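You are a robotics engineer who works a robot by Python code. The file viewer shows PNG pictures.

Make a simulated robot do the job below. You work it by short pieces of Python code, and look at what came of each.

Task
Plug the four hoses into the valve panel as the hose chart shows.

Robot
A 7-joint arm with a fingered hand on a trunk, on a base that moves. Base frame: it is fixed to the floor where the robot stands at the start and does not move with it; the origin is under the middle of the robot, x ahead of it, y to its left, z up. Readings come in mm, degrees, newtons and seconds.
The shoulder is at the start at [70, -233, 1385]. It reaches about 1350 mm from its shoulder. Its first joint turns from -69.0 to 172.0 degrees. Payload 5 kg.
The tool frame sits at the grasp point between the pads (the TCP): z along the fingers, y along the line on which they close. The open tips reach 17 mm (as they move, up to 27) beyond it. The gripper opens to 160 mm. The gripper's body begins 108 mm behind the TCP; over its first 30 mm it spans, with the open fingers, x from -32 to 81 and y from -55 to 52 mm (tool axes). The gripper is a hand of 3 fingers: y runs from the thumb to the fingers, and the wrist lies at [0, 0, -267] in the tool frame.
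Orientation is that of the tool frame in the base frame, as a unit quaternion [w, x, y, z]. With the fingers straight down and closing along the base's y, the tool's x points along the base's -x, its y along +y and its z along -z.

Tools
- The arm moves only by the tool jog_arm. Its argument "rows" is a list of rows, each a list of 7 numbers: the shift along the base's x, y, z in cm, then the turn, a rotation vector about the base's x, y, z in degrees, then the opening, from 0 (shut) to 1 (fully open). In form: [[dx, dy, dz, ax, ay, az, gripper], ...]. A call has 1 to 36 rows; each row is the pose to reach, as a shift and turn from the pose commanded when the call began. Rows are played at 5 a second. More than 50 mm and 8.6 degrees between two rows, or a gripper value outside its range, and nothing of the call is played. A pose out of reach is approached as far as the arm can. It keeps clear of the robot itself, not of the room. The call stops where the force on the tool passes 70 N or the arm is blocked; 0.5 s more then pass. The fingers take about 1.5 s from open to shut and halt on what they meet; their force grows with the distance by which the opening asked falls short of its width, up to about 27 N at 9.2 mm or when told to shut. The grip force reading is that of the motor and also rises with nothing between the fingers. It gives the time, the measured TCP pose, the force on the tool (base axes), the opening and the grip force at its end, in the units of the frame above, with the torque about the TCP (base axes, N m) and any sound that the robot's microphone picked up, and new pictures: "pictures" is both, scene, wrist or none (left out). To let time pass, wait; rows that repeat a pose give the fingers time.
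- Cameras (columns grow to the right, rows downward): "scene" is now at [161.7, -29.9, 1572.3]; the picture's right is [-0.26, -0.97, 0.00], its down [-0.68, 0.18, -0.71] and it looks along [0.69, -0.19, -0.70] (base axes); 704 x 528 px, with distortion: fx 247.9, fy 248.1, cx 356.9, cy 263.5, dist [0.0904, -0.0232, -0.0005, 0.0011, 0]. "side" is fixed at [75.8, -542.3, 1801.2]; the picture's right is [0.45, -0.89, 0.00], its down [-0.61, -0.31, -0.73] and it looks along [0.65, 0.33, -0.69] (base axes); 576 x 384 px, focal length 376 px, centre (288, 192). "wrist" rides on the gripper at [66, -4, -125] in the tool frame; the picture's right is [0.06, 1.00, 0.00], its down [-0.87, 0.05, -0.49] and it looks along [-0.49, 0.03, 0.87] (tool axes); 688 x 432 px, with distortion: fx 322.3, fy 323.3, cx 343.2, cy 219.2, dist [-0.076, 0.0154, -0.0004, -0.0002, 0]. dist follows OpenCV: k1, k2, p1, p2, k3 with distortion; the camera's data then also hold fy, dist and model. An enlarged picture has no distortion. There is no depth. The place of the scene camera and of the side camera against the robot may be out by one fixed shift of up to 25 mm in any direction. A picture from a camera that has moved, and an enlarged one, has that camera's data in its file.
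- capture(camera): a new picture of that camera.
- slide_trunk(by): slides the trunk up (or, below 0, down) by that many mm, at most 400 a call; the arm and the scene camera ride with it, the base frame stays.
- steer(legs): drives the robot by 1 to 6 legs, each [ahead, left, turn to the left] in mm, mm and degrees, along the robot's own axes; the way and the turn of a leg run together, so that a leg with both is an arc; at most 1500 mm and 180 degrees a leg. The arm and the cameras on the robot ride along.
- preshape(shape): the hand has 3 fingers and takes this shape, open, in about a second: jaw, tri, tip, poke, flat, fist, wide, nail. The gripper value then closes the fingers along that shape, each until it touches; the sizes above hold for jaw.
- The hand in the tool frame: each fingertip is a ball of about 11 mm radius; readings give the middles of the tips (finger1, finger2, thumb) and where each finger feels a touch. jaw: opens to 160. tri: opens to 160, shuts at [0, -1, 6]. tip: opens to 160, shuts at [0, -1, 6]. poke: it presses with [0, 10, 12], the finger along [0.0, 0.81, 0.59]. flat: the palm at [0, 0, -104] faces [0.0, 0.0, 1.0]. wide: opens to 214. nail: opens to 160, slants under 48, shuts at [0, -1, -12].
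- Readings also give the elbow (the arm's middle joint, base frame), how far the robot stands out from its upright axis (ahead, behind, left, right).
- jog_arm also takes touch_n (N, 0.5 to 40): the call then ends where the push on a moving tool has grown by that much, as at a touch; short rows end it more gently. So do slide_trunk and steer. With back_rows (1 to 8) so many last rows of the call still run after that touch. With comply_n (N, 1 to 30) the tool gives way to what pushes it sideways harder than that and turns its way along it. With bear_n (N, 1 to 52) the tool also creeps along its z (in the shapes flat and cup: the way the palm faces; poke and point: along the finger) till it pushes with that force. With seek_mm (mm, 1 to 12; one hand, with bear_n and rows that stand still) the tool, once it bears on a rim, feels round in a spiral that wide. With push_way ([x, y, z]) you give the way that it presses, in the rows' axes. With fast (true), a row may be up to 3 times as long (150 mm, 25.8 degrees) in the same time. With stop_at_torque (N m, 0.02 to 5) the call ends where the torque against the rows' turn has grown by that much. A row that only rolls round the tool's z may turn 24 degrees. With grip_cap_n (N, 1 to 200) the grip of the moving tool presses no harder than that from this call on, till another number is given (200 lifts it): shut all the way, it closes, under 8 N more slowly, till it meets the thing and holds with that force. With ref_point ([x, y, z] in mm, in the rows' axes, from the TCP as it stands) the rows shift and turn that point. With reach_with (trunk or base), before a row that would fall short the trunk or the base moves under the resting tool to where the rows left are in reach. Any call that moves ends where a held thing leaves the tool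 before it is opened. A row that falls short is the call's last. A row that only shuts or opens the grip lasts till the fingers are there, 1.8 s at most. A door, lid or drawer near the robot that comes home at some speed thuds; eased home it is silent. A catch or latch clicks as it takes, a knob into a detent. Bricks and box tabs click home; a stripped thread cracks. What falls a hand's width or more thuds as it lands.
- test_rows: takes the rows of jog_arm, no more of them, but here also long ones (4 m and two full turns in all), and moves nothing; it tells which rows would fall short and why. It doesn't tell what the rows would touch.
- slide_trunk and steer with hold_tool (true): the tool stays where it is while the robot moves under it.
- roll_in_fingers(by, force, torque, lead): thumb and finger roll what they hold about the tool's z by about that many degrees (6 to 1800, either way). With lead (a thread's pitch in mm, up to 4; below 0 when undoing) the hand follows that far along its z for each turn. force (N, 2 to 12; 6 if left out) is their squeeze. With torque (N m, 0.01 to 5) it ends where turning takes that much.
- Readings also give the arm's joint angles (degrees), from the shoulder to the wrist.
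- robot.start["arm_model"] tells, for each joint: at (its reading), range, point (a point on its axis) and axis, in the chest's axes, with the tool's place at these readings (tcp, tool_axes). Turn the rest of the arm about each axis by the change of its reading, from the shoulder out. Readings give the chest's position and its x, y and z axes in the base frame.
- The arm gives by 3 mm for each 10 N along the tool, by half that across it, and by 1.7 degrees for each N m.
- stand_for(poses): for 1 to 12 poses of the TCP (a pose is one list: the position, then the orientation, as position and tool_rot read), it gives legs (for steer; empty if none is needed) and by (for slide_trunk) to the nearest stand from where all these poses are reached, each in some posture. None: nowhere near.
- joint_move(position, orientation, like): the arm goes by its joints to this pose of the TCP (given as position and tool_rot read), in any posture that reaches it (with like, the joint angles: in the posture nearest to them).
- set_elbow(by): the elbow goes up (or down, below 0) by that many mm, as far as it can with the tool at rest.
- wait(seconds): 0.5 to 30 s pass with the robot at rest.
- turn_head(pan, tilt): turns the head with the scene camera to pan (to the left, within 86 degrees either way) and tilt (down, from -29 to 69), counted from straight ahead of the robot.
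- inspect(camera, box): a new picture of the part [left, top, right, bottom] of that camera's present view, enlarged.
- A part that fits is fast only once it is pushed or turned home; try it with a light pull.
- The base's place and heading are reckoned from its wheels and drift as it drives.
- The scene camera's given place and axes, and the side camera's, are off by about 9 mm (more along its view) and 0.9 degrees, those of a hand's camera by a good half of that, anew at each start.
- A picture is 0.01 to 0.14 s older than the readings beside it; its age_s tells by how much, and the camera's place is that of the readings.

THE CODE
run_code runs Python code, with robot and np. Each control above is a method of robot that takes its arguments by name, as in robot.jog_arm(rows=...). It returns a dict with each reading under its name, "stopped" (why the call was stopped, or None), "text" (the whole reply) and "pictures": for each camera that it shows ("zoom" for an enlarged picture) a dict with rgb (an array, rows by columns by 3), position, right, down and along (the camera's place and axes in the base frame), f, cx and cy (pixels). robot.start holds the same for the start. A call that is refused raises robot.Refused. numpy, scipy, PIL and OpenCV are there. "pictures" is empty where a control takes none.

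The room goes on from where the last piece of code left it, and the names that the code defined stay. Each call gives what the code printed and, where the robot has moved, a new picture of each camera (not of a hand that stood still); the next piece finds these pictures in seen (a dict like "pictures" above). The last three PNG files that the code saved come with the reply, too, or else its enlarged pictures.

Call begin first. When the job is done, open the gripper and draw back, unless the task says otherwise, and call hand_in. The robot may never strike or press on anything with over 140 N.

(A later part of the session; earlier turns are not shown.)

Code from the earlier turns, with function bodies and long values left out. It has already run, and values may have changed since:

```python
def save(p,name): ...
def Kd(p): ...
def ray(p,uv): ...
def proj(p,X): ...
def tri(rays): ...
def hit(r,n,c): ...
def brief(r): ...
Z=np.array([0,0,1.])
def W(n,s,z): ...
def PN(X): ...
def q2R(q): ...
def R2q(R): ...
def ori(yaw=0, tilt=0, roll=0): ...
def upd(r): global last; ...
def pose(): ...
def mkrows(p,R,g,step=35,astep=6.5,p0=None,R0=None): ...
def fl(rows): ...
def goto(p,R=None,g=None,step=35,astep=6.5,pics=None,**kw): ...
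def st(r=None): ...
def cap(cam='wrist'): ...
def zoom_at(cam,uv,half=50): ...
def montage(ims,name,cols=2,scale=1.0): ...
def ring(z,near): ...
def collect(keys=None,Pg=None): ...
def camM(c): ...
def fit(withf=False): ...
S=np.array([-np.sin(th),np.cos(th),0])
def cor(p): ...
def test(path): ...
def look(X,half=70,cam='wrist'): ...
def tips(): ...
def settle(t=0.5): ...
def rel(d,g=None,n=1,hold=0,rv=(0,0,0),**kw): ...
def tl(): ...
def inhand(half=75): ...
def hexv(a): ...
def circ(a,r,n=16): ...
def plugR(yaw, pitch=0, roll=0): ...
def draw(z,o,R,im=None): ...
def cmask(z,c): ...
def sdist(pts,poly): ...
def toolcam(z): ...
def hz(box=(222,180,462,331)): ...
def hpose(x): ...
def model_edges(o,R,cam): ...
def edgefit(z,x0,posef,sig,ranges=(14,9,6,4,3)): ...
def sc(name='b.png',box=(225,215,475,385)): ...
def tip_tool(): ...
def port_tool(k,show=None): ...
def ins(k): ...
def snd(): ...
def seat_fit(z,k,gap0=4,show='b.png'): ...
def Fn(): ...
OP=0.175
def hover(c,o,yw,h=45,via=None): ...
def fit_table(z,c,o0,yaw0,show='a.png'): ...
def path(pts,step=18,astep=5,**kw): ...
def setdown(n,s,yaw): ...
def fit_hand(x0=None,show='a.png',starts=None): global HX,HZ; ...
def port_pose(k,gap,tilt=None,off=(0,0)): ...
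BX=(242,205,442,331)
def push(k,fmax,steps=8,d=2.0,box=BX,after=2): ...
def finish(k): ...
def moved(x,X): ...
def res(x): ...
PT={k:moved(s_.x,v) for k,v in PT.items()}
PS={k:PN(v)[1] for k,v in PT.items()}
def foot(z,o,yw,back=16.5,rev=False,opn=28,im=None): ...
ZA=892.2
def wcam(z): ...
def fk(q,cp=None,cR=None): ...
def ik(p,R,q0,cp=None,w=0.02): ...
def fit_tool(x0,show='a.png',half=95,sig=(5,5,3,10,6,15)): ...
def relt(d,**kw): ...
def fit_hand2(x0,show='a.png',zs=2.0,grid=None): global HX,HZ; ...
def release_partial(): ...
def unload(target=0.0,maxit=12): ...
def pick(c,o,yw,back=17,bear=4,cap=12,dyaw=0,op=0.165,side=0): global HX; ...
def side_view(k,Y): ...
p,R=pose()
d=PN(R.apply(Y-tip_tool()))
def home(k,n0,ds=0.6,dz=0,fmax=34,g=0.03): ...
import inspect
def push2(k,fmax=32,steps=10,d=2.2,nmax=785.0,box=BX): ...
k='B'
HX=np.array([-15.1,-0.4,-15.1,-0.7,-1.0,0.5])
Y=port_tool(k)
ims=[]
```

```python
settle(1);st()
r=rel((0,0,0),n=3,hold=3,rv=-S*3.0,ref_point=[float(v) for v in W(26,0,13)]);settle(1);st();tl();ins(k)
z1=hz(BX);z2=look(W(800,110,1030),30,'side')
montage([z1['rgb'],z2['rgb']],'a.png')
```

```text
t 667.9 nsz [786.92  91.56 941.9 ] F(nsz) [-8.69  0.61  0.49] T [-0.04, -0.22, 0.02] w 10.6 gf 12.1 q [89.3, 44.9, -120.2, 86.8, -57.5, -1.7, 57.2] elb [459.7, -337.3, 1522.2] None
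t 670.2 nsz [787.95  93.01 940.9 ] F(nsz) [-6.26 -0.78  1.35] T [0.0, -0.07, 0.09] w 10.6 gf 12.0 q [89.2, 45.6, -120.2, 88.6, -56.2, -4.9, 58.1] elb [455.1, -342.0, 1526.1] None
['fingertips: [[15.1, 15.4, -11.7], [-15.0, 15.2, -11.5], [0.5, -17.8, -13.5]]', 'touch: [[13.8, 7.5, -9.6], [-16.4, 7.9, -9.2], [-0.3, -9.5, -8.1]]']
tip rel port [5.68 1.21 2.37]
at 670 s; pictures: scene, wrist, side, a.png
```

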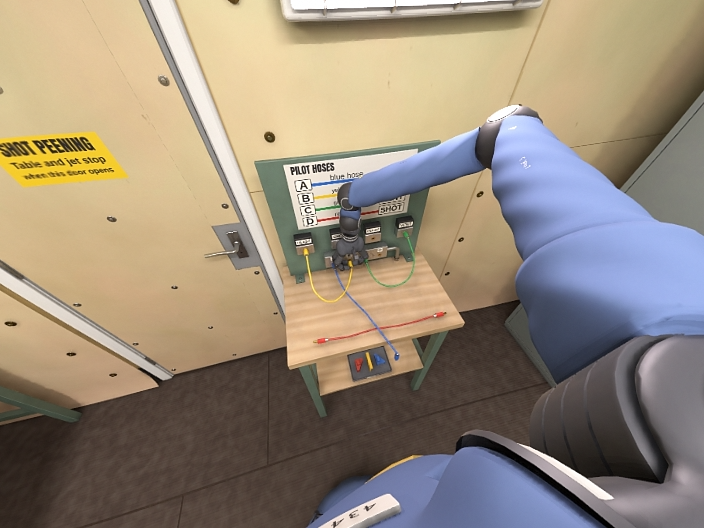

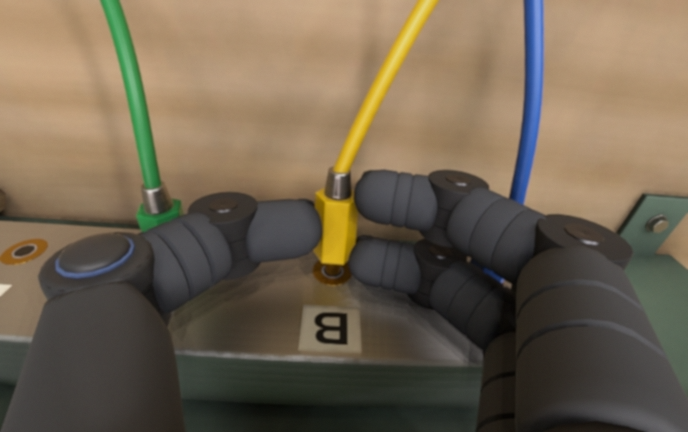

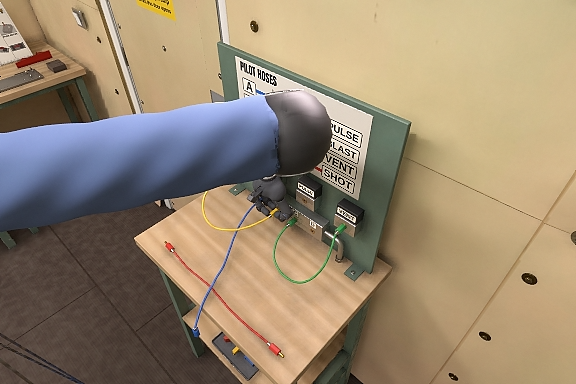

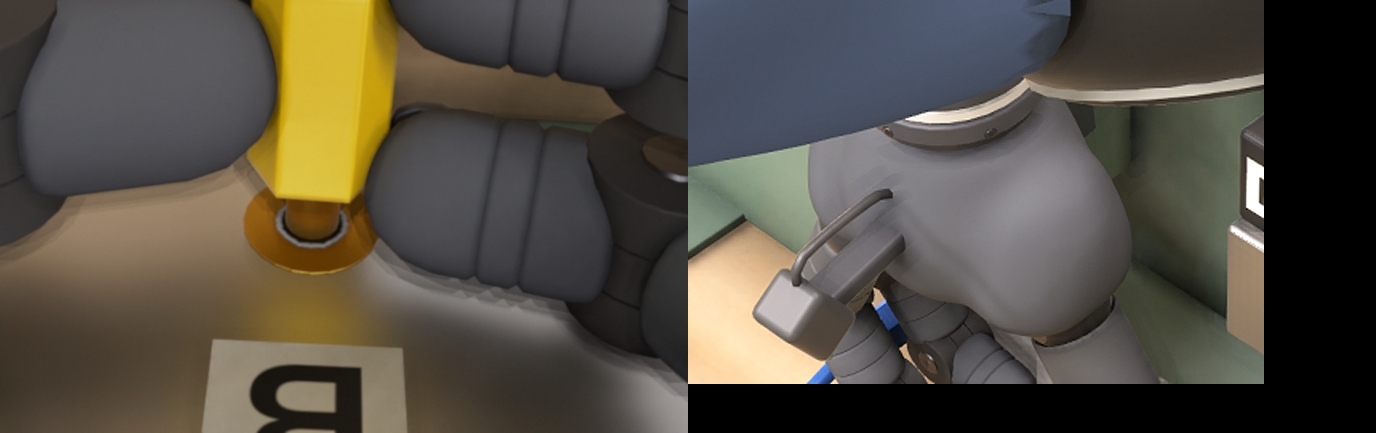

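```python
ims=[]
r=rel((0,-0.6,0),n=3,hold=3,rv=Z*5.0,ref_point=[float(v) for v in W(24,0,13)]);settle(0.6);st();tl();ins(k);ims.append(hz(BX)['rgb'])
for i in range(2):
    f=Fn()
    if -f[0]>8: break
    rel((1.2,np.clip(f[1]*0.2,-.5,.5),np.clip(f[2]*0.2,-.5,.5)),n=2,hold=3);st();tl();ins(k);ims.append(hz(BX)['rgb'])
montage(ims,'a.png',cols=2)
```

```text
t 672.1 nsz [788.6  90.8 940.6] F(nsz) [-5.38  0.43 -0.26] T [0.04, -0.05, -0.03] w 10.6 gf 12.0 q [89.6, 46.1, -120.7, 89.0, -55.2, -4.8, 52.8] elb [453.0, -347.6, 1526.3] None
['fingertips: [[15.1, 15.4, -11.7], [-15.0, 15.2, -11.5], [0.5, -17.8, -13.5]]', 'touch: [[13.8, 7.9, -8.0], [-14.7, 7.1, -7.3], [0.1, -10.6, -8.4]]']
tip rel port [6.09 1.53 2.27]
t 673.2 nsz [788.94  90.69 940.4 ] F(nsz) [-8.15  0.37  0.47] T [-0.07, -0.05, -0.02] w 10.7 gf 11.3 q [89.5, 46.0, -120.7, 88.8, -55.2, -4.7, 52.7] elb [453.0, -347.6, 1526.3] None
['fingertips: [[15.1, 15.4, -11.7], [-15.0, 15.2, -11.5], [0.5, -17.8, -13.5]]', 'touch: [[12.2, 7.9, -8.7], [-15.3, 7.0, -8.8], [-0.4, -10.8, -9.1]]']
tip rel port [6.4  1.41 2.13]
at 673 s; pictures: scene, wrist, side, a.png
```

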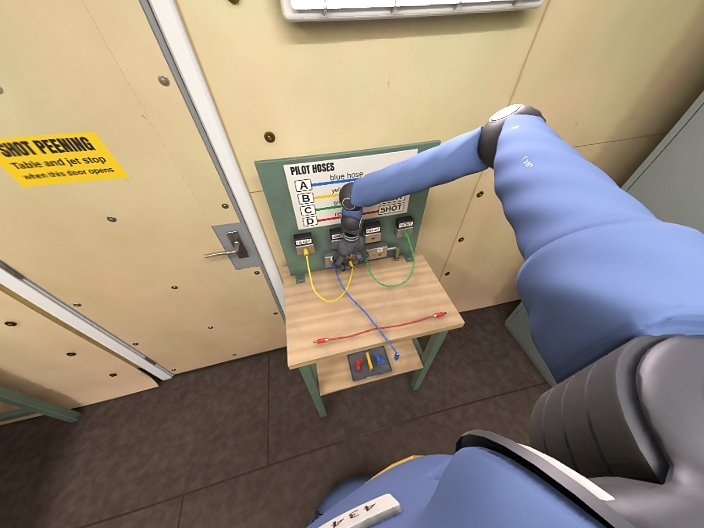

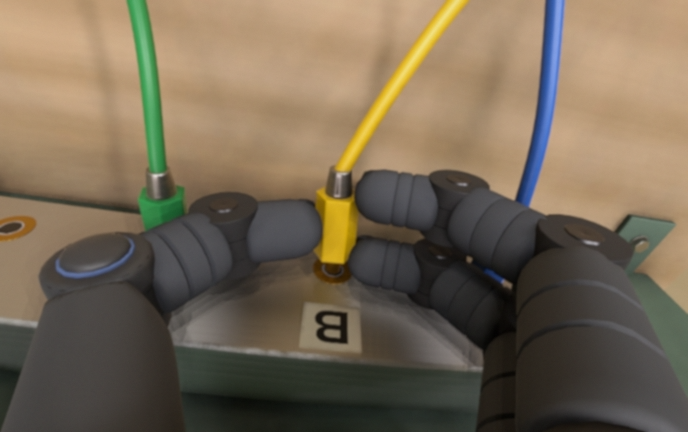

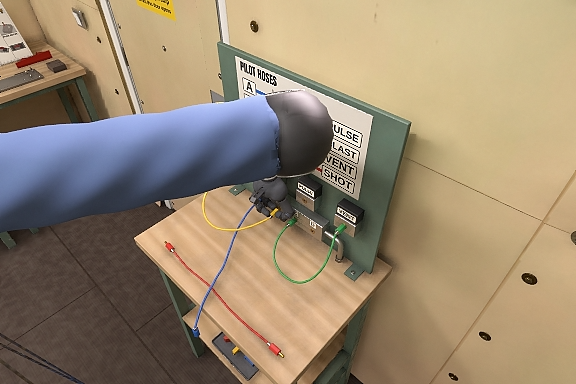

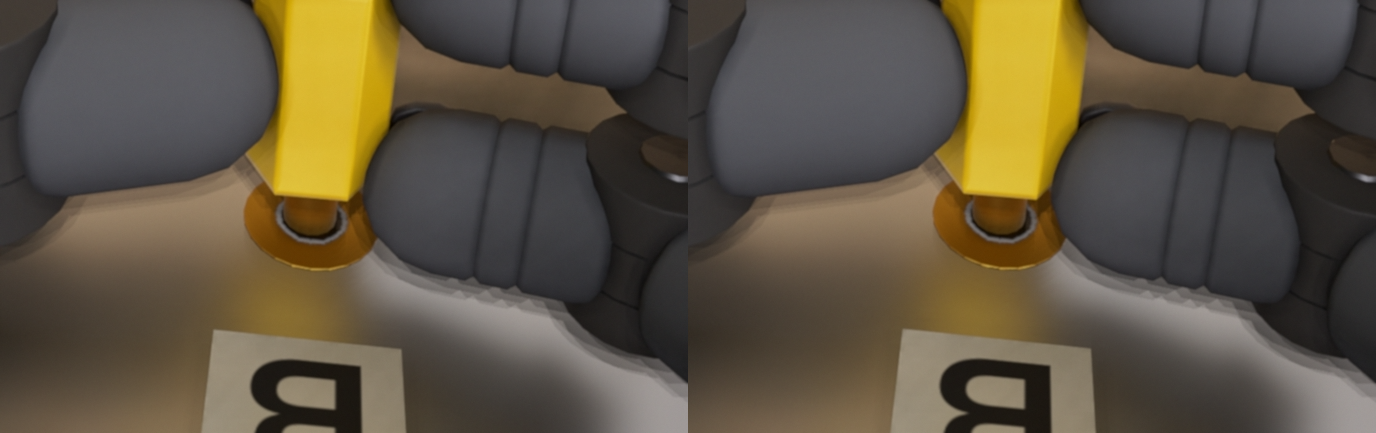

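```python
ims=[]
r=rel((-0.5,0,0),n=3,hold=3,rv=-Z*4.0,ref_point=[float(v) for v in W(24,0,13)]);settle(0.6);st();tl();ins(k);ims.append(hz(BX)['rgb'])
for i in range(6):
    f=Fn()
    if f[0]>0.6: break
    rel((-max(0.7,-f[0]*0.25),np.clip(f[1]*0.2,-.5,.5),np.clip(f[2]*0.2,-.5,.5)),n=2,hold=3);st();ins(k);ims.append(hz(BX)['rgb'])
tl()
montage(ims,'a.png',cols=3,scale=0.7)
```

```text
t 675.1 nsz [789.17  91.7  941.7 ] F(nsz) [-5.82  0.86  2.29] T [-0.08, -0.05, 0.09] w 10.1 gf 5.1 q [89.1, 46.0, -119.9, 88.7, -55.9, -5.1, 56.3] elb [453.3, -347.7, 1522.3] None
['fingertips: [[15.1, 15.4, -11.7], [-15.0, 15.2, -11.5], [0.1, -19.2, -12.6]]', 'touch: [[14.0, 7.8, -8.6], [-17.3, 8.9, -9.1], [-0.8, -9.6, -7.8]]']
tip rel port [6.8  0.46 3.32]
t 676.2 nsz [788.85  91.71 942.2 ] F(nsz) [-3.46  0.65  0.9 ] T [-0.03, -0.02, 0.07] w 10.0 gf 4.8 q [89.1, 46.1, -119.9, 88.9, -56.0, -5.1, 56.4] elb [451.8, -348.8, 1522.4] None
tip rel port [6.49 0.47 3.82]
t 677.3 nsz [788.39  91.16 942.6 ] F(nsz) [0.   0.27 0.89] T [0.03, 0.01, 0.02] w 10.3 gf 5.8 q [89.2, 46.1, -119.8, 89.0, -56.1, -5.2, 56.6] elb [451.8, -348.8, 1522.4] None
tip rel port [ 6.06 -0.05  4.15]
t 678.4 nsz [788.39  91.16 942.6 ] F(nsz) [1.01 0.36 1.18] T [0.02, 0.0, 0.02] w 10.3 gf 5.1 q [89.2, 46.1, -119.8, 89.0, -56.1, -5.2, 56.6] elb [451.8, -348.8, 1522.4] None
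tip rel port [ 6.06 -0.05  4.15]
['fingertips: [[15.1, 15.4, -11.7], [-15.0, 15.2, -11.5], [0.6, -18.3, -12.5]]', 'touch: [[13.5, 6.7, -6.9], [-15.9, 8.6, -8.3], [0.1, -9.9, -8.2]]']
at 678 s; pictures: scene, wrist, side, a.png
```

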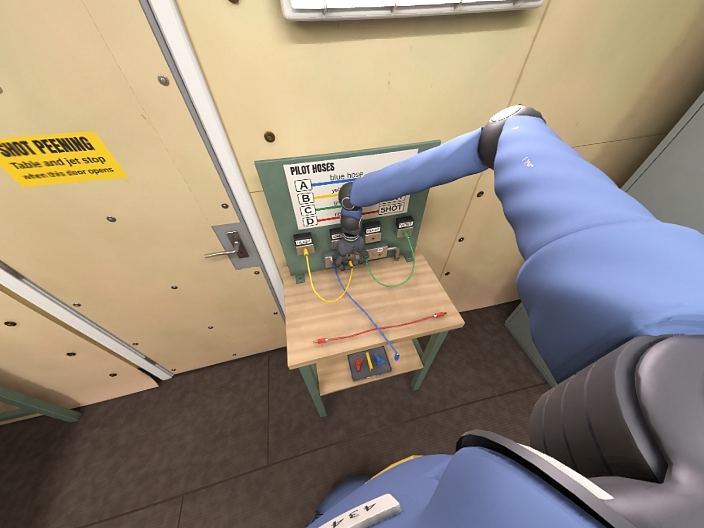

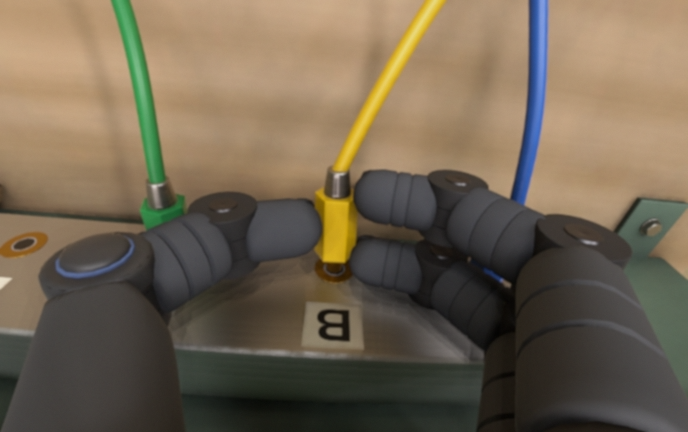

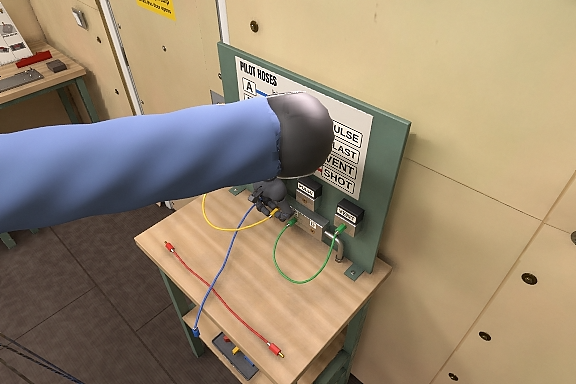

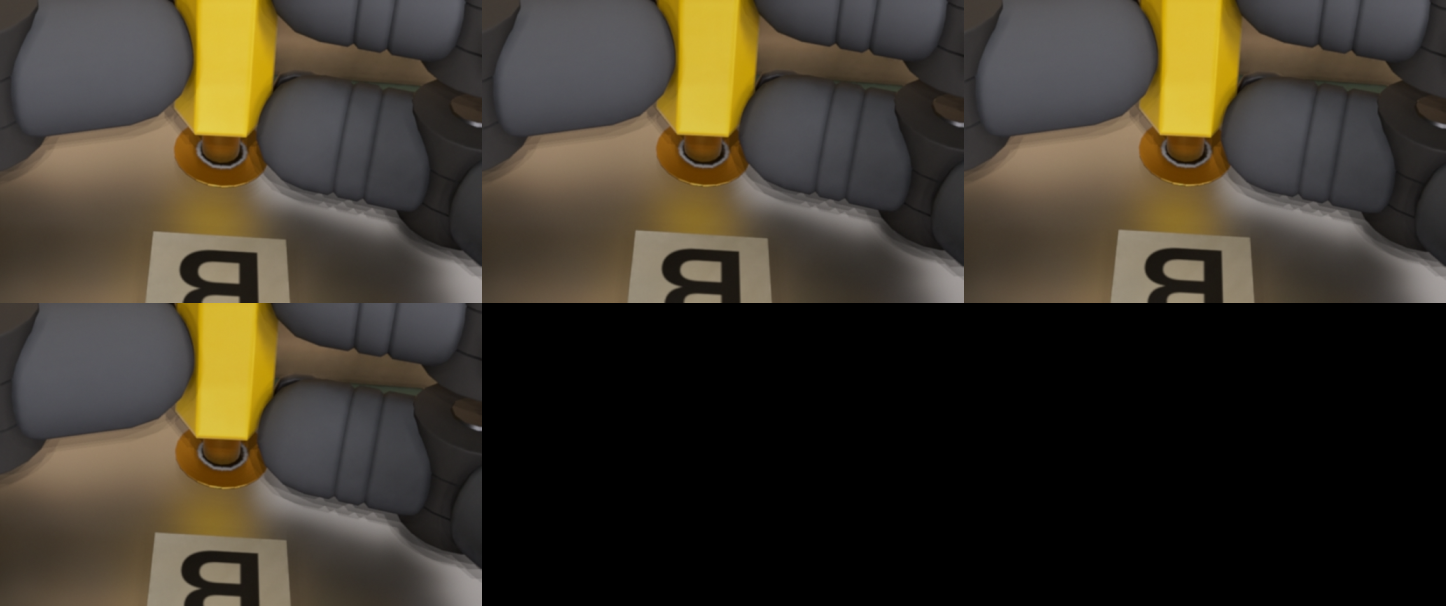

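```python
ims=[hz()['rgb']]
rel((0,0,0),g=0.115,hold=3);snd();settle(1);st();tl();ims.append(hz()['rgb'])
montage(ims,'a.png',cols=2)
```

```text
t 681.0 nsz [788.2  91.1 942.3] F(nsz) [-0.02  0.06 -0.13] T [-0.04, -0.01, -0.02] w 18.1 gf 0.0 q [89.2, 46.2, -119.8, 89.0, -56.1, -5.2, 56.6] elb [451.8, -348.8, 1522.4] None
['fingertips: [[14.6, 19.2, -12.1], [-15.7, 20.0, -12.4], [0.6, -20.7, -12.6]]']
at 681 s; pictures: scene, wrist, side, a.png
```

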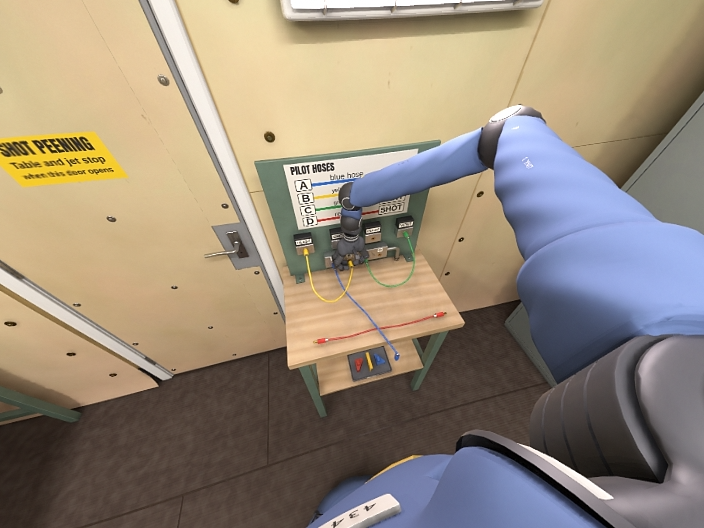

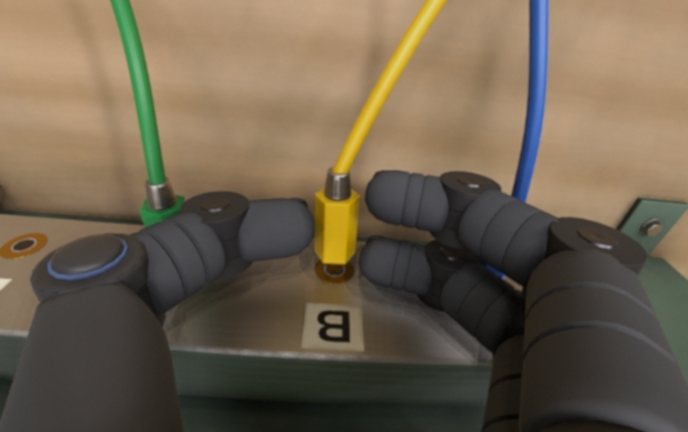

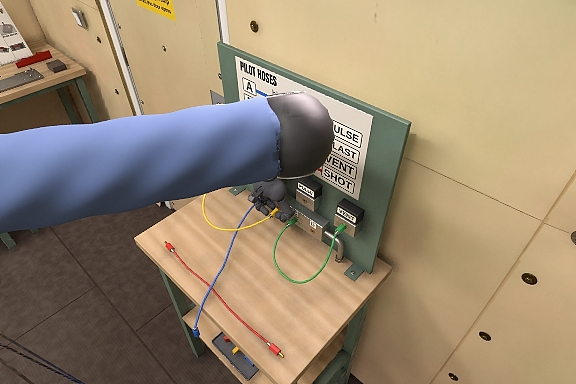

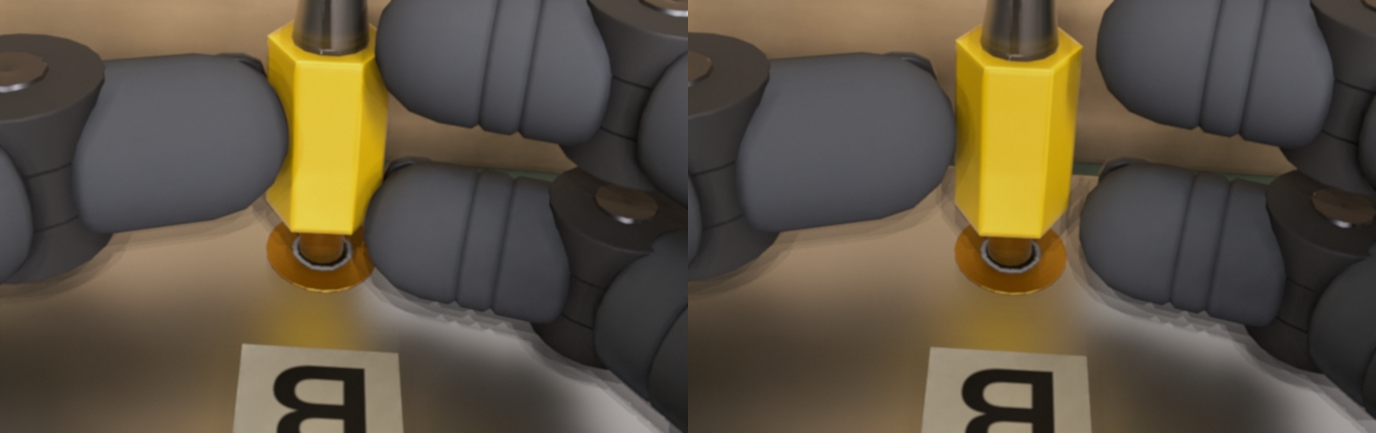

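```python
def home2(k,n0,ds=0.0,dz=-1.0,tilt=4):
    rel((0,0,0),g=0.155,hold=2)
    rel((-5,0,0),n=2)
    goto(W(n0,PS[k]+ds,PT[k][2]-15.7+dz),ori(0,tilt),step=5,astep=2);settle();st();z0=hz()
    rel((0,0,0),g=0,hold=3,grip_cap_n=12);settle();st();tl();z1=hz()
    montage([z0['rgb'],z1['rgb']],'b.png')
home2('B',769.5,ds=0,dz=-0.5,tilt=5)
```

```text
t 684.2 nsz [771.03  92.45 939.1 ] F(nsz) [-0.04 -0.05 -0.21] T [0.0, 0.01, 0.03] w 24.0 gf 0.1 q [88.7, 46.4, -119.3, 90.9, -57.5, -6.4, 60.7] elb [452.5, -353.3, 1522.3] None
t 686.4 nsz [770.58  92.94 939.4 ] F(nsz) [-0.73 -0.19  0.11] T [0.0, 0.01, -0.01] w 4.1 gf 7.1 q [88.7, 46.4, -119.3, 91.0, -57.5, -6.5, 60.8] elb [452.5, -353.3, 1522.3] None
['fingertips: [[16.0, 4.6, -11.5], [-15.3, 15.1, -11.4], [0.0, -18.7, -13.0]]', 'touch: [-, [-14.4, 7.6, -9.7], [-6.5, -10.3, -8.5]]']
at 687 s; pictures: scene, wrist, side, b.png
```

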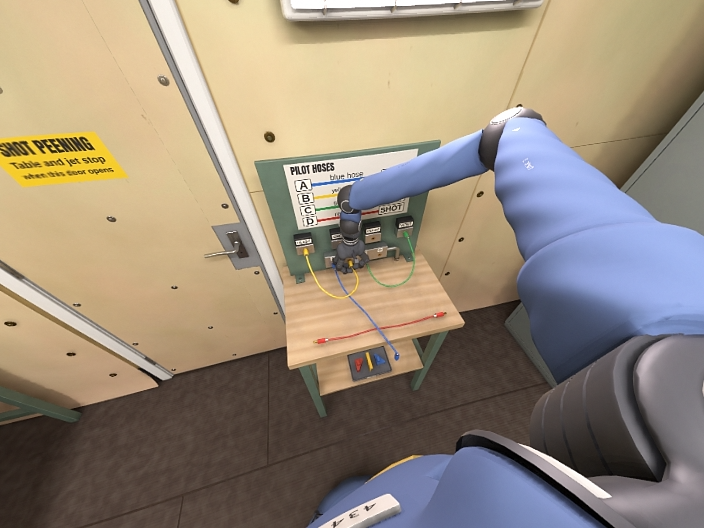

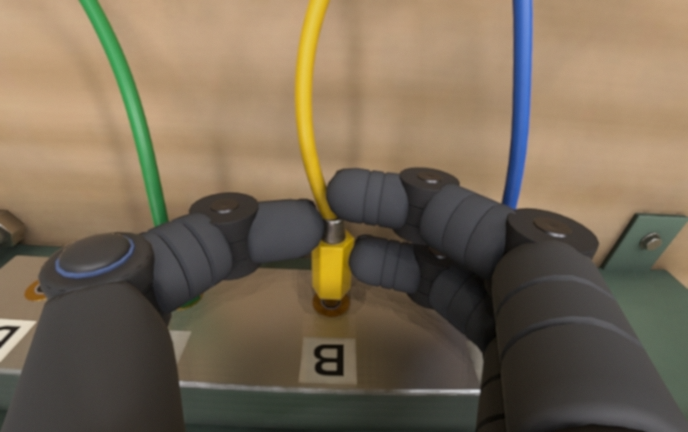

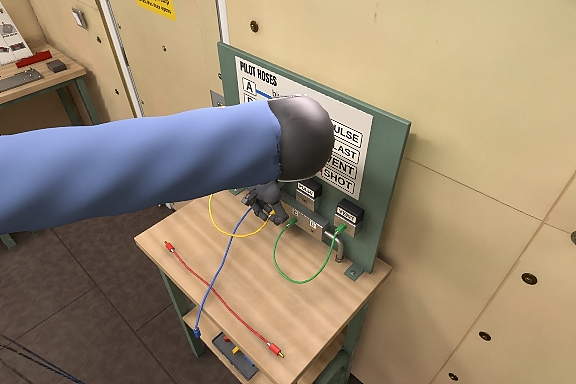

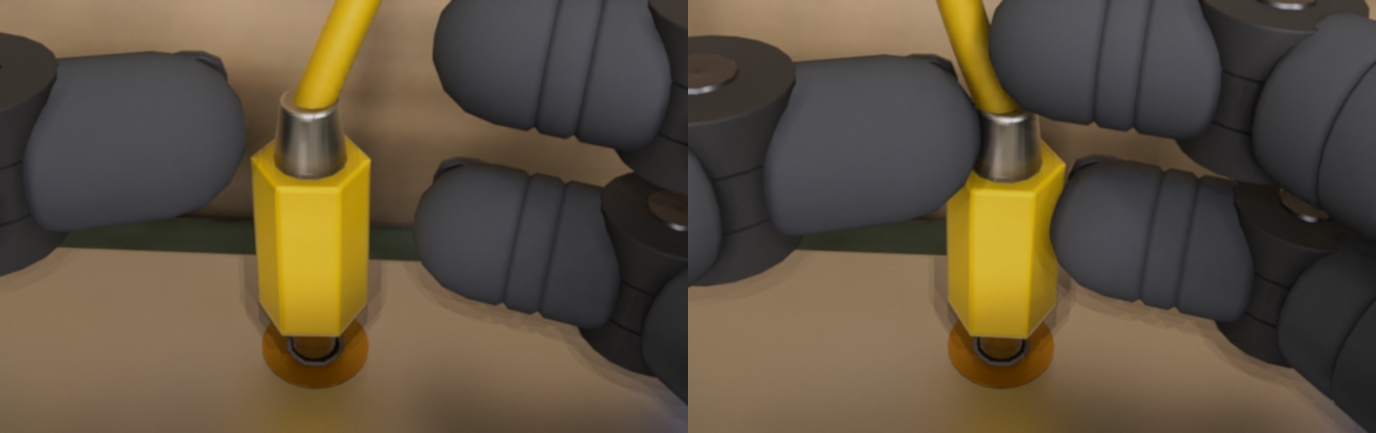

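```python
print(push2('B',steps=12))
```

```text
n 770.2 s 91.8 z 939.0 F [-6.33 -0.43  0.76] T [0.0, -0.11, -0.02] w 2.4 ['touch: [-, [-14.5, 6.0, -9.2], [-5.9, -11.6, -9.4]]']
n 772.2 s 91.6 z 938.8 F [-7.57 -0.08  0.83] T [-0.02, -0.08, -0.01] w 2.1 ['touch: [-, [-14.4, 7.2, -9.4], [-4.5, -11.2, -9.1]]']
n 772.8 s 91.9 z 939.7 F [-11.09  -0.01   1.97] T [-0.04, -0.11, -0.05] w 2.1 ['touch: [-, [-15.6, 7.2, -9.4], [-4.9, -11.2, -9.2]]']
n 773.7 s 92.3 z 940.4 F [-17.01  -0.63   1.84] T [-0.07, -0.19, -0.08] w 2.6 ['touch: [[5.9, 2.1, -11.4], [-15.3, 7.5, -8.8], [-4.4, -11.3, -9.3]]']
n 774.3 s 91.3 z 941.6 F [-20.05  -0.35   2.49] T [-0.07, -0.26, -0.07] w 2.4 ['touch: [[6.0, 1.7, -12.0], [-14.4, 8.1, -9.4], [-3.4, -9.5, -8.9]]']
n 775.5 s 92.1 z 939.6 F [-20.21   0.14   2.48] T [-0.02, -0.2, -0.08] w 2.4 ['touch: [[5.9, 1.8, -11.1], [-15.2, 7.4, -9.0], [-3.9, -9.5, -9.7]]']
n 779.7 s 92.7 z 941.1 F [-16.06  -0.6    1.31] T [-0.07, -0.2, -0.08] w 2.4 ['touch: [[6.2, 2.5, -10.9], [-15.3, 6.9, -9.7], [-4.8, -10.2, -9.5]]', 'heard: snap']
True
at 694 s; pictures: scene, wrist, side, a.png
```

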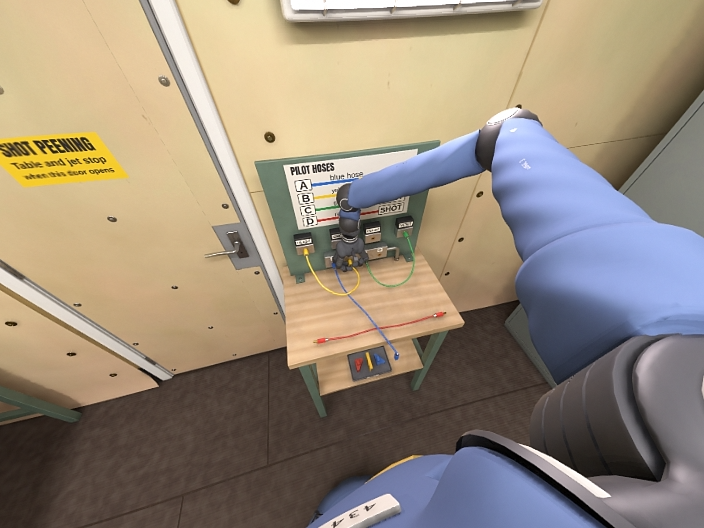

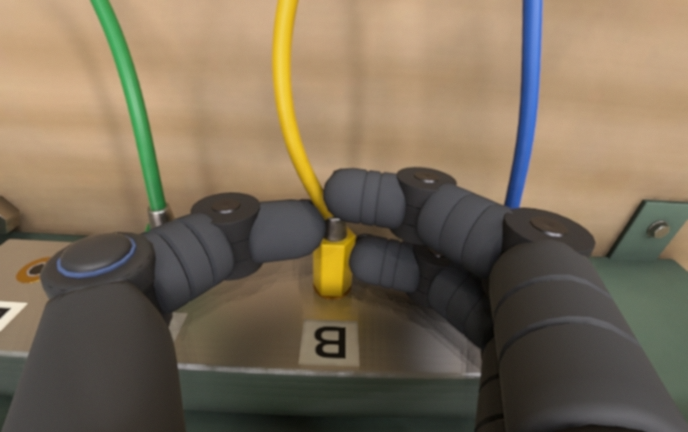

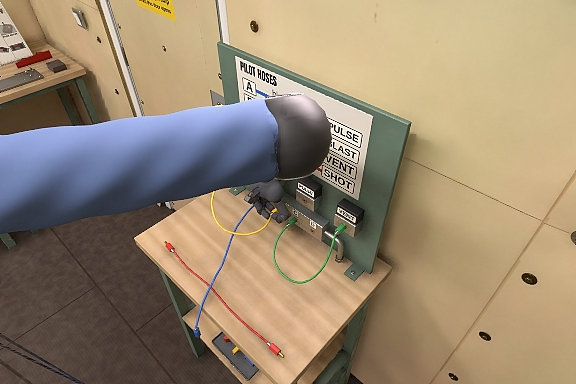

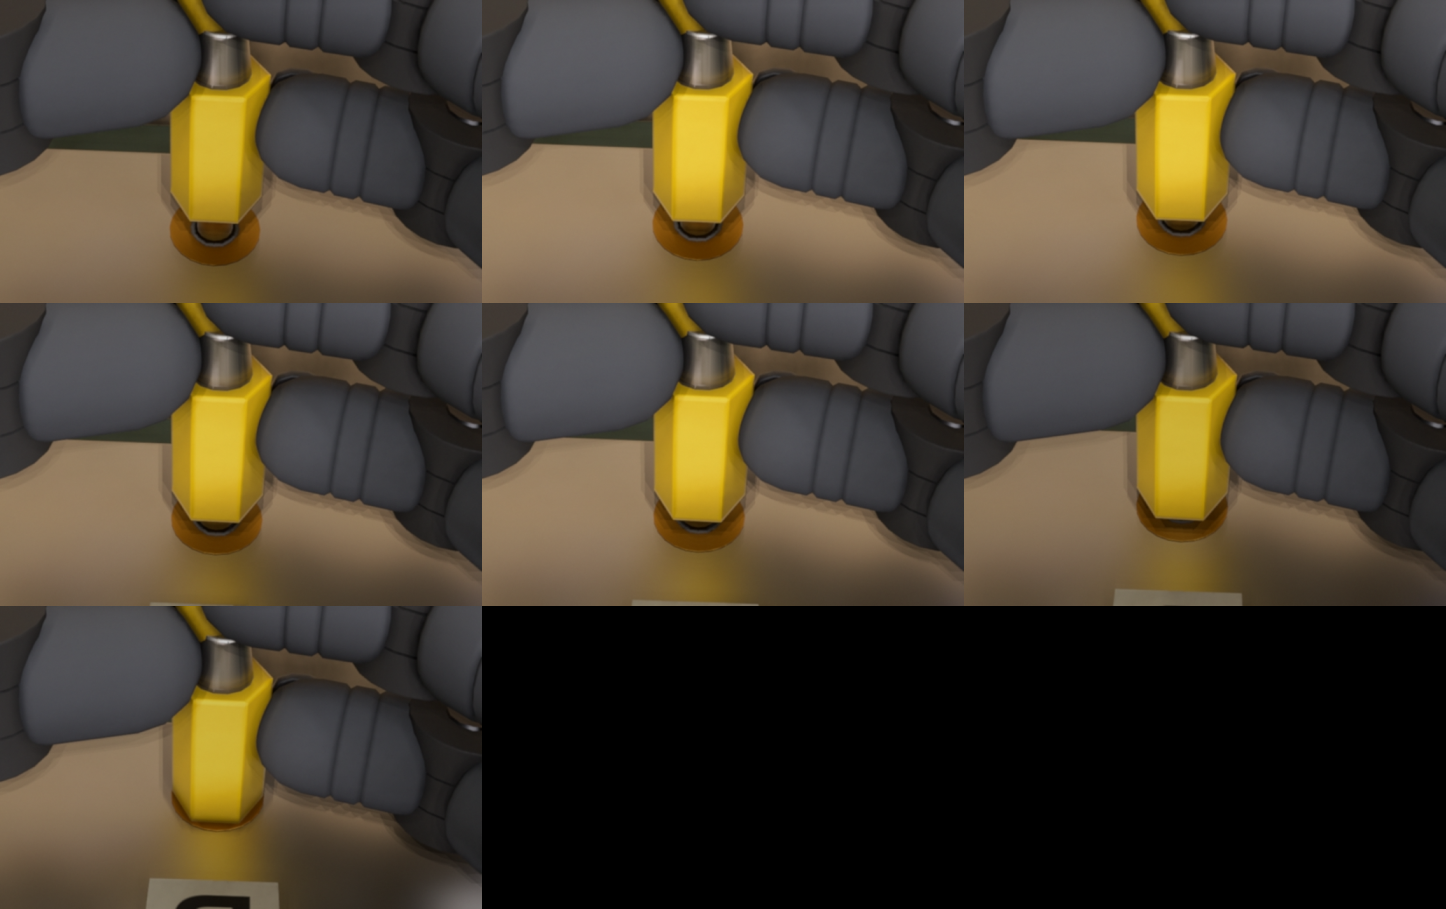

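```python
finish('B');st()
rel((-40,0,50),n=4);settle();st()
```

```text
t 697.4 nsz [778.22  93.51 942.2 ] F(nsz) [3.1  0.53 1.12] T [-0.02, 0.0, 0.0] w 1.9 gf 11.7 q [88.6, 46.1, -118.8, 89.9, -57.8, -6.0, 60.1] elb [451.2, -347.2, 1519.3] None
t 703.3 nsz [774.81  92.72 966.1 ] F(nsz) [ 0.19  0.   -0.2 ] T [-0.02, 0.0, -0.04] w 24.2 gf 0.0 q [90.1, 47.2, -117.9, 91.8, -59.9, -5.8, 60.7] elb [447.7, -357.5, 1531.3] None
t 704.6 nsz [ 744.66   93.93 1025.9 ] F(nsz) [-0.16 -0.88  0.3 ] T [0.0, -0.02, -0.04] w 24.2 gf 0.0 q [93.9, 50.3, -115.8, 99.2, -65.2, -6.3, 64.5] elb [423.4, -374.0, 1554.3] None
t 706.4 nsz [ 704.8    90.96 1077.7 ] F(nsz) [-0.23  0.2  -0.11] T [-0.02, -0.01, -0.02] w 24.2 gf 0.1 q [101.2, 52.4, -118.9, 107.7, -67.5, -4.7, 70.1] elb [403.7, -389.4, 1592.7] None
at 706 s; pictures: scene, wrist, side, a.png
```

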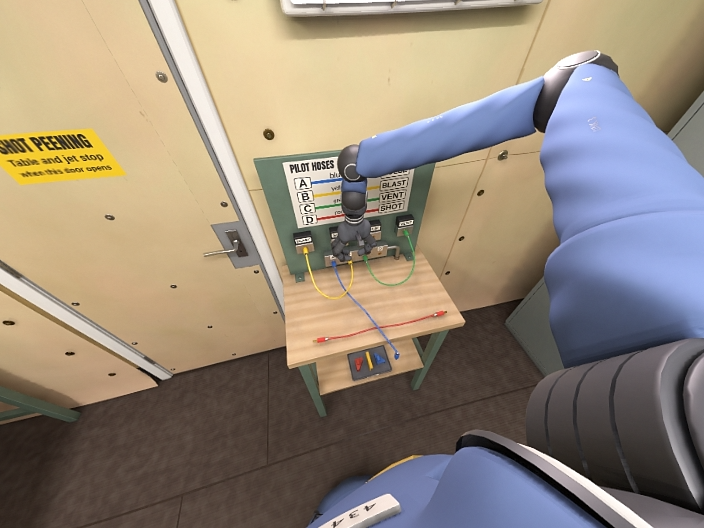

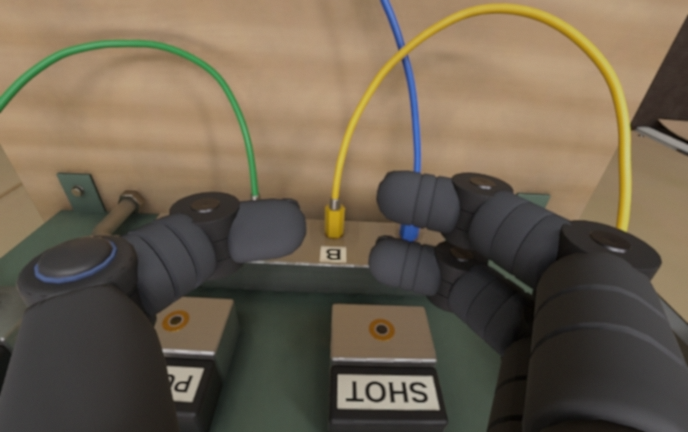

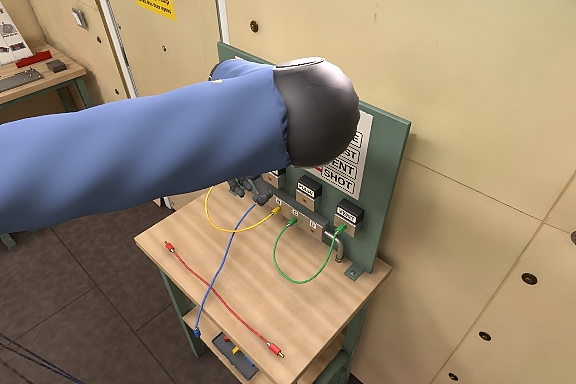

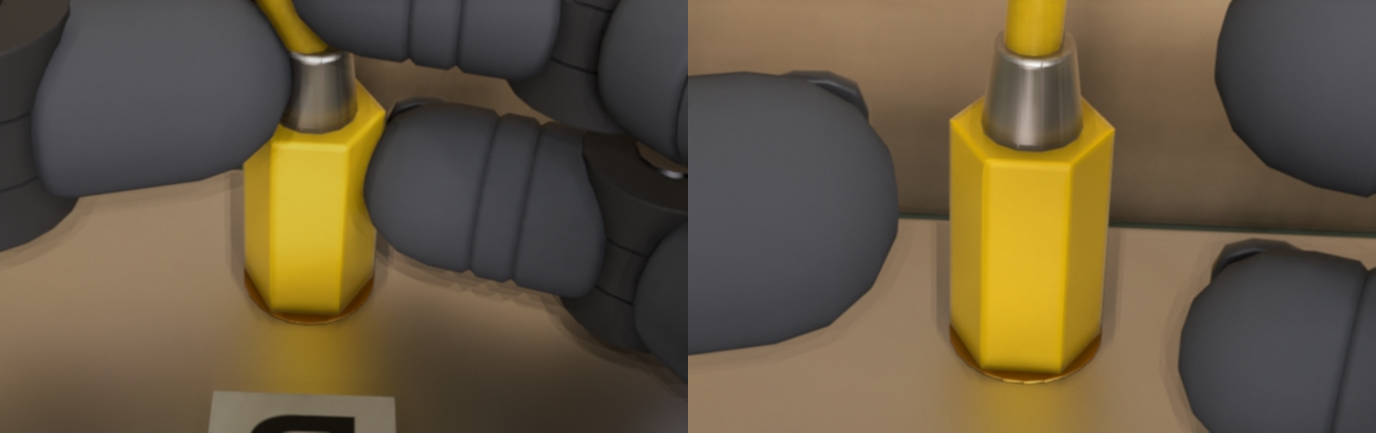

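```python
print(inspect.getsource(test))
pts=[(W(640,30,1100),ori(-30,0)),(W(530,-120,1030),ori(-80,0))]
path(pts,30,6);settle();st()
z=look(W(505,-200,ZA),110);save(z,'a.png')
print(proj(z,W(505,-212,ZA)))
o,yw=fit_table(z,'r',W(505,-212,ZA),-90,'b.png')
```

```text
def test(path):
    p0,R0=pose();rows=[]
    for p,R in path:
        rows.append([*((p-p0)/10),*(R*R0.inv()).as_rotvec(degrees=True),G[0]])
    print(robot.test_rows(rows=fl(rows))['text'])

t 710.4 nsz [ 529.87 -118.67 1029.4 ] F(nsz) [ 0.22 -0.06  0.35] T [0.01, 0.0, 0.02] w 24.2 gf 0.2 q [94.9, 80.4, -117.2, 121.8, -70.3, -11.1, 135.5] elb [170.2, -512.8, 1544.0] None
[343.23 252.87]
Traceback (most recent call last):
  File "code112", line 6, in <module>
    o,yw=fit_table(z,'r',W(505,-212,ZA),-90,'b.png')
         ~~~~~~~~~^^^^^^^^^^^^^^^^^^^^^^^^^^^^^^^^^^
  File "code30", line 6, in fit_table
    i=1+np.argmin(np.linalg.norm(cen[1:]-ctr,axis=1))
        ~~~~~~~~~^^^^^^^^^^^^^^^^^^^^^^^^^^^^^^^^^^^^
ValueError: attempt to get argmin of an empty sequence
at 710 s; pictures: scene, wrist, side, a.png
```

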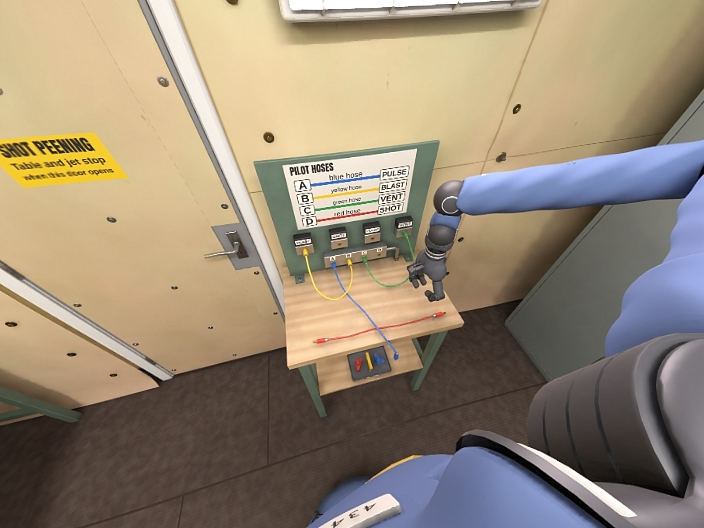

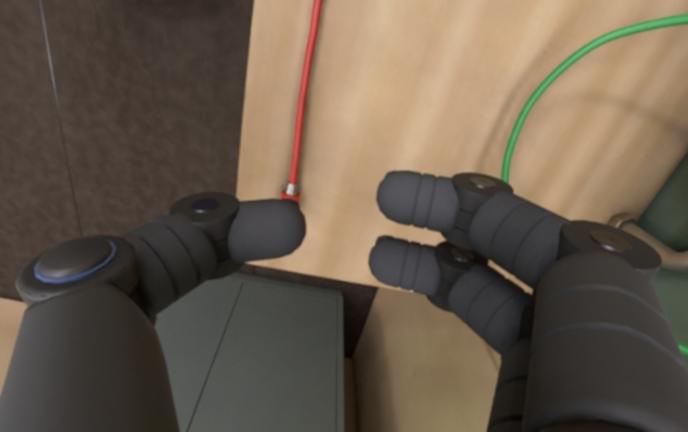

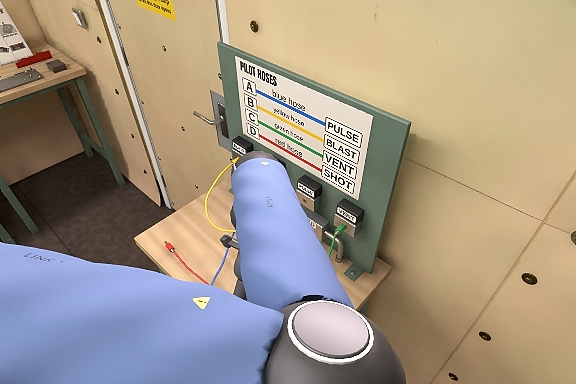

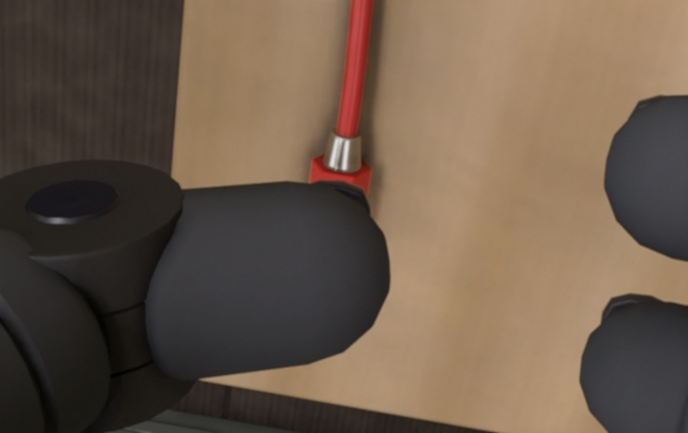

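```python
upd(robot.set_elbow(by=-110));st()
goto(W(505,-185,985),ori(-85,0),g=OP,step=20);settle();st()
z=look(W(505,-200,ZA),110)
o,yw=fit_table(z,'r',W(505,-212,ZA),-88,'b.png')
```

```text
t 714.6 nsz [ 529.87 -118.67 1029.4 ] F(nsz) [ 0.44 -0.08 -0.8 ] T [0.02, 0.0, 0.01] w 24.2 gf 0.1 q [31.4, 78.3, -44.5, 120.8, -84.4, -15.2, 133.6] elb [134.2, -510.6, 1445.2] None
t 717.2 nsz [ 503.88 -184.57  983.  ] F(nsz) [ 0.29 -0.06 -0.1 ] T [0.0, 0.0, 0.02] w 27.2 gf 0.0 q [25.7, 85.6, -50.5, 118.8, -70.0, -15.8, 130.1] elb [93.2, -522.2, 1494.5] None
plug r front [ 501.01 -209.98  892.2 ] yaw -88.1 roll 2.6 res 0.45 n 103
at 717 s; pictures: scene, wrist, side, b.png
```

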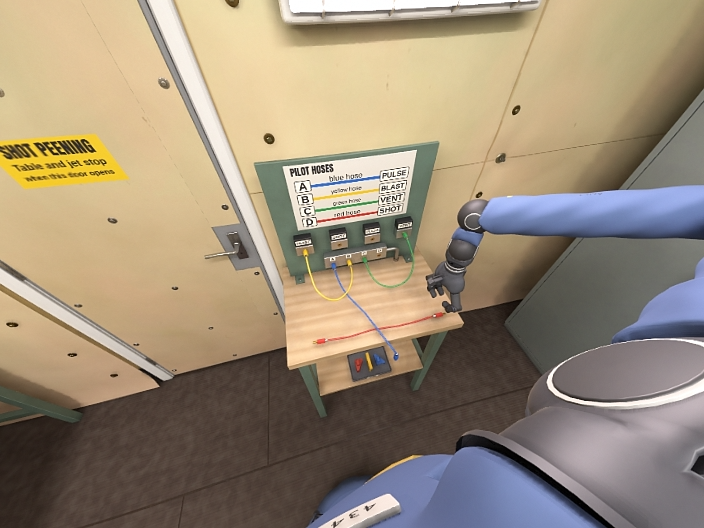

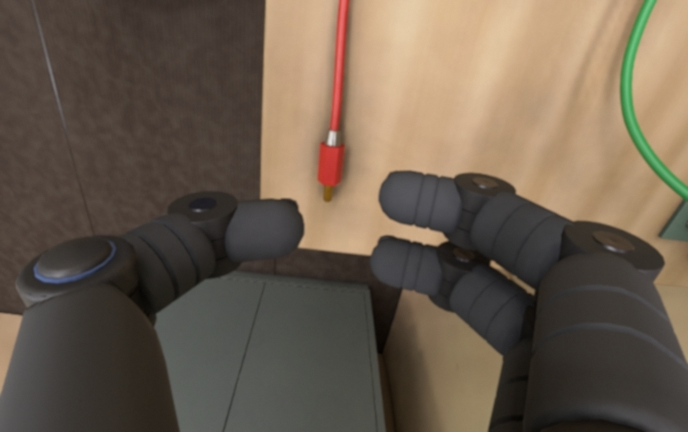

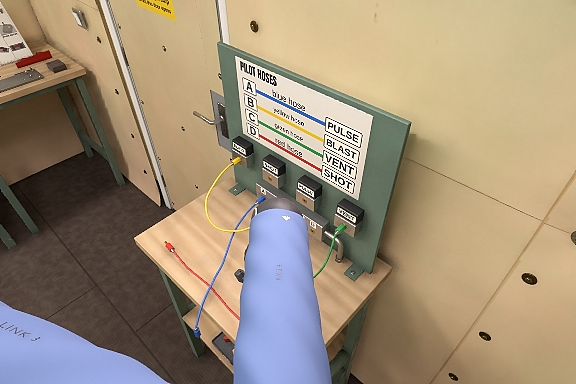

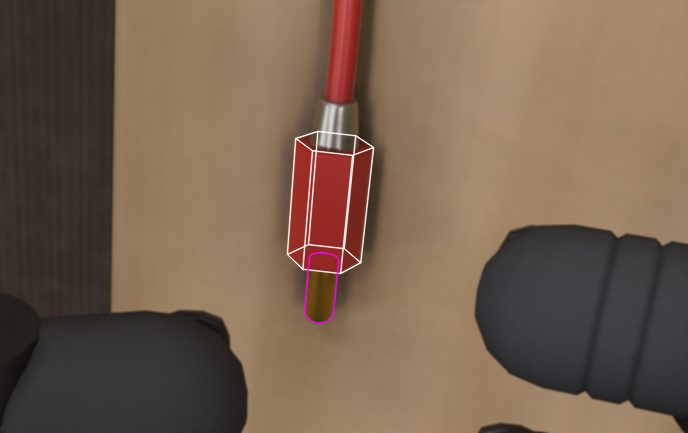

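```python
upd(robot.set_elbow(by=-90));st()
ok=pick('r',o,yw,back=17.5)
print(ok,HX)
```

```text
t 719.7 nsz [ 503.59 -184.66  983.1 ] F(nsz) [0.04 0.22 0.1 ] T [0.04, -0.01, -0.01] w 27.1 gf 0.1 q [-7.7, 76.2, -7.5, 117.9, -82.7, -19.7, 127.8] elb [61.3, -511.1, 1407.0] None
plug r front [ 502.53 -213.01  892.2 ] yaw -88.0 roll 1.7 res 0.49 n 110
close fit shift [ 1.51 -3.03  0.  ] 0.08348359090054203
STOP stopped in row 10: the force on the tool changed by as much as was asked; the commanded pose now lies on the row's line, as far along as the tool got
t 726.5 nsz [ 500.3  -196.24  878.  ] F(nsz) [-0.12 -0.66  0.7 ] T [0.01, 0.0, 0.0] w 27.0 gf 0.0 q [-5.4, 73.9, -20.0, 110.1, -71.1, -24.1, 122.5] elb [63.7, -501.4, 1376.7] stopped in row 10: the force on the tool changed by as much as was asked; the commanded pose now lies on the row's line, as far along as the tool got
['fingertips: [[15.5, 23.5, -11.5], [-15.1, 23.4, -11.7], [0.2, -26.0, -13.8]]']
t 729.5 nsz [ 501.31 -195.43  878.4 ] F(nsz) [0.06 0.49 2.12] T [-0.02, 0.03, 0.02] w 13.4 gf 5.2 q [-5.2, 73.7, -20.1, 110.0, -71.2, -24.2, 122.4] elb [60.6, -502.0, 1377.0] None
['fingertips: [[14.6, 15.5, -11.6], [-14.7, 15.6, -12.0], [0.0, -19.2, -14.2]]', 'touch: [[11.5, 9.1, -9.0], [-15.3, 9.6, -8.9], [-0.4, -11.2, -7.9]]']
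['fingertips: [[14.6, 15.5, -11.6], [-14.7, 15.6, -12.0], [0.0, -19.2, -14.2]]', 'touch: [[10.8, 8.1, -7.7], [-14.6, 7.3, -9.3], [-0.5, -10.0, -9.0]]']
t 733.6 nsz [ 500.07 -194.75  887.3 ] F(nsz) [-0.19 -0.15 -0.3 ] T [-0.01, -0.01, 0.01] w 11.3 gf 8.6 q [-5.3, 74.6, -19.7, 110.9, -71.7, -23.6, 123.4] elb [59.8, -509.1, 1384.3] None
['fingertips: [[14.9, 15.0, -12.2], [-15.5, 15.8, -12.5], [-0.8, -18.3, -13.0]]', 'touch: [[10.1, 8.3, -7.8], [-14.5, 6.4, -9.6], [-1.2, -9.7, -9.2]]']
[-18.3   -0.91 -14.24  -3.76   2.87   1.94] 0.53 83
[-18.3   -0.92 -14.22  -3.76   2.86   1.87] 0.55 83
[-18.33  -0.91 -14.22  -3.8    2.85   1.97] 0.56 83
[-18.29  -0.91 -14.23  -3.78   2.83   1.93] 0.56 83
tip [-34.24  -1.95 -15.04]
True [-18.3   -0.91 -14.24  -3.76   2.87   1.94]
at 734 s; pictures: scene, wrist, side, a.png
```

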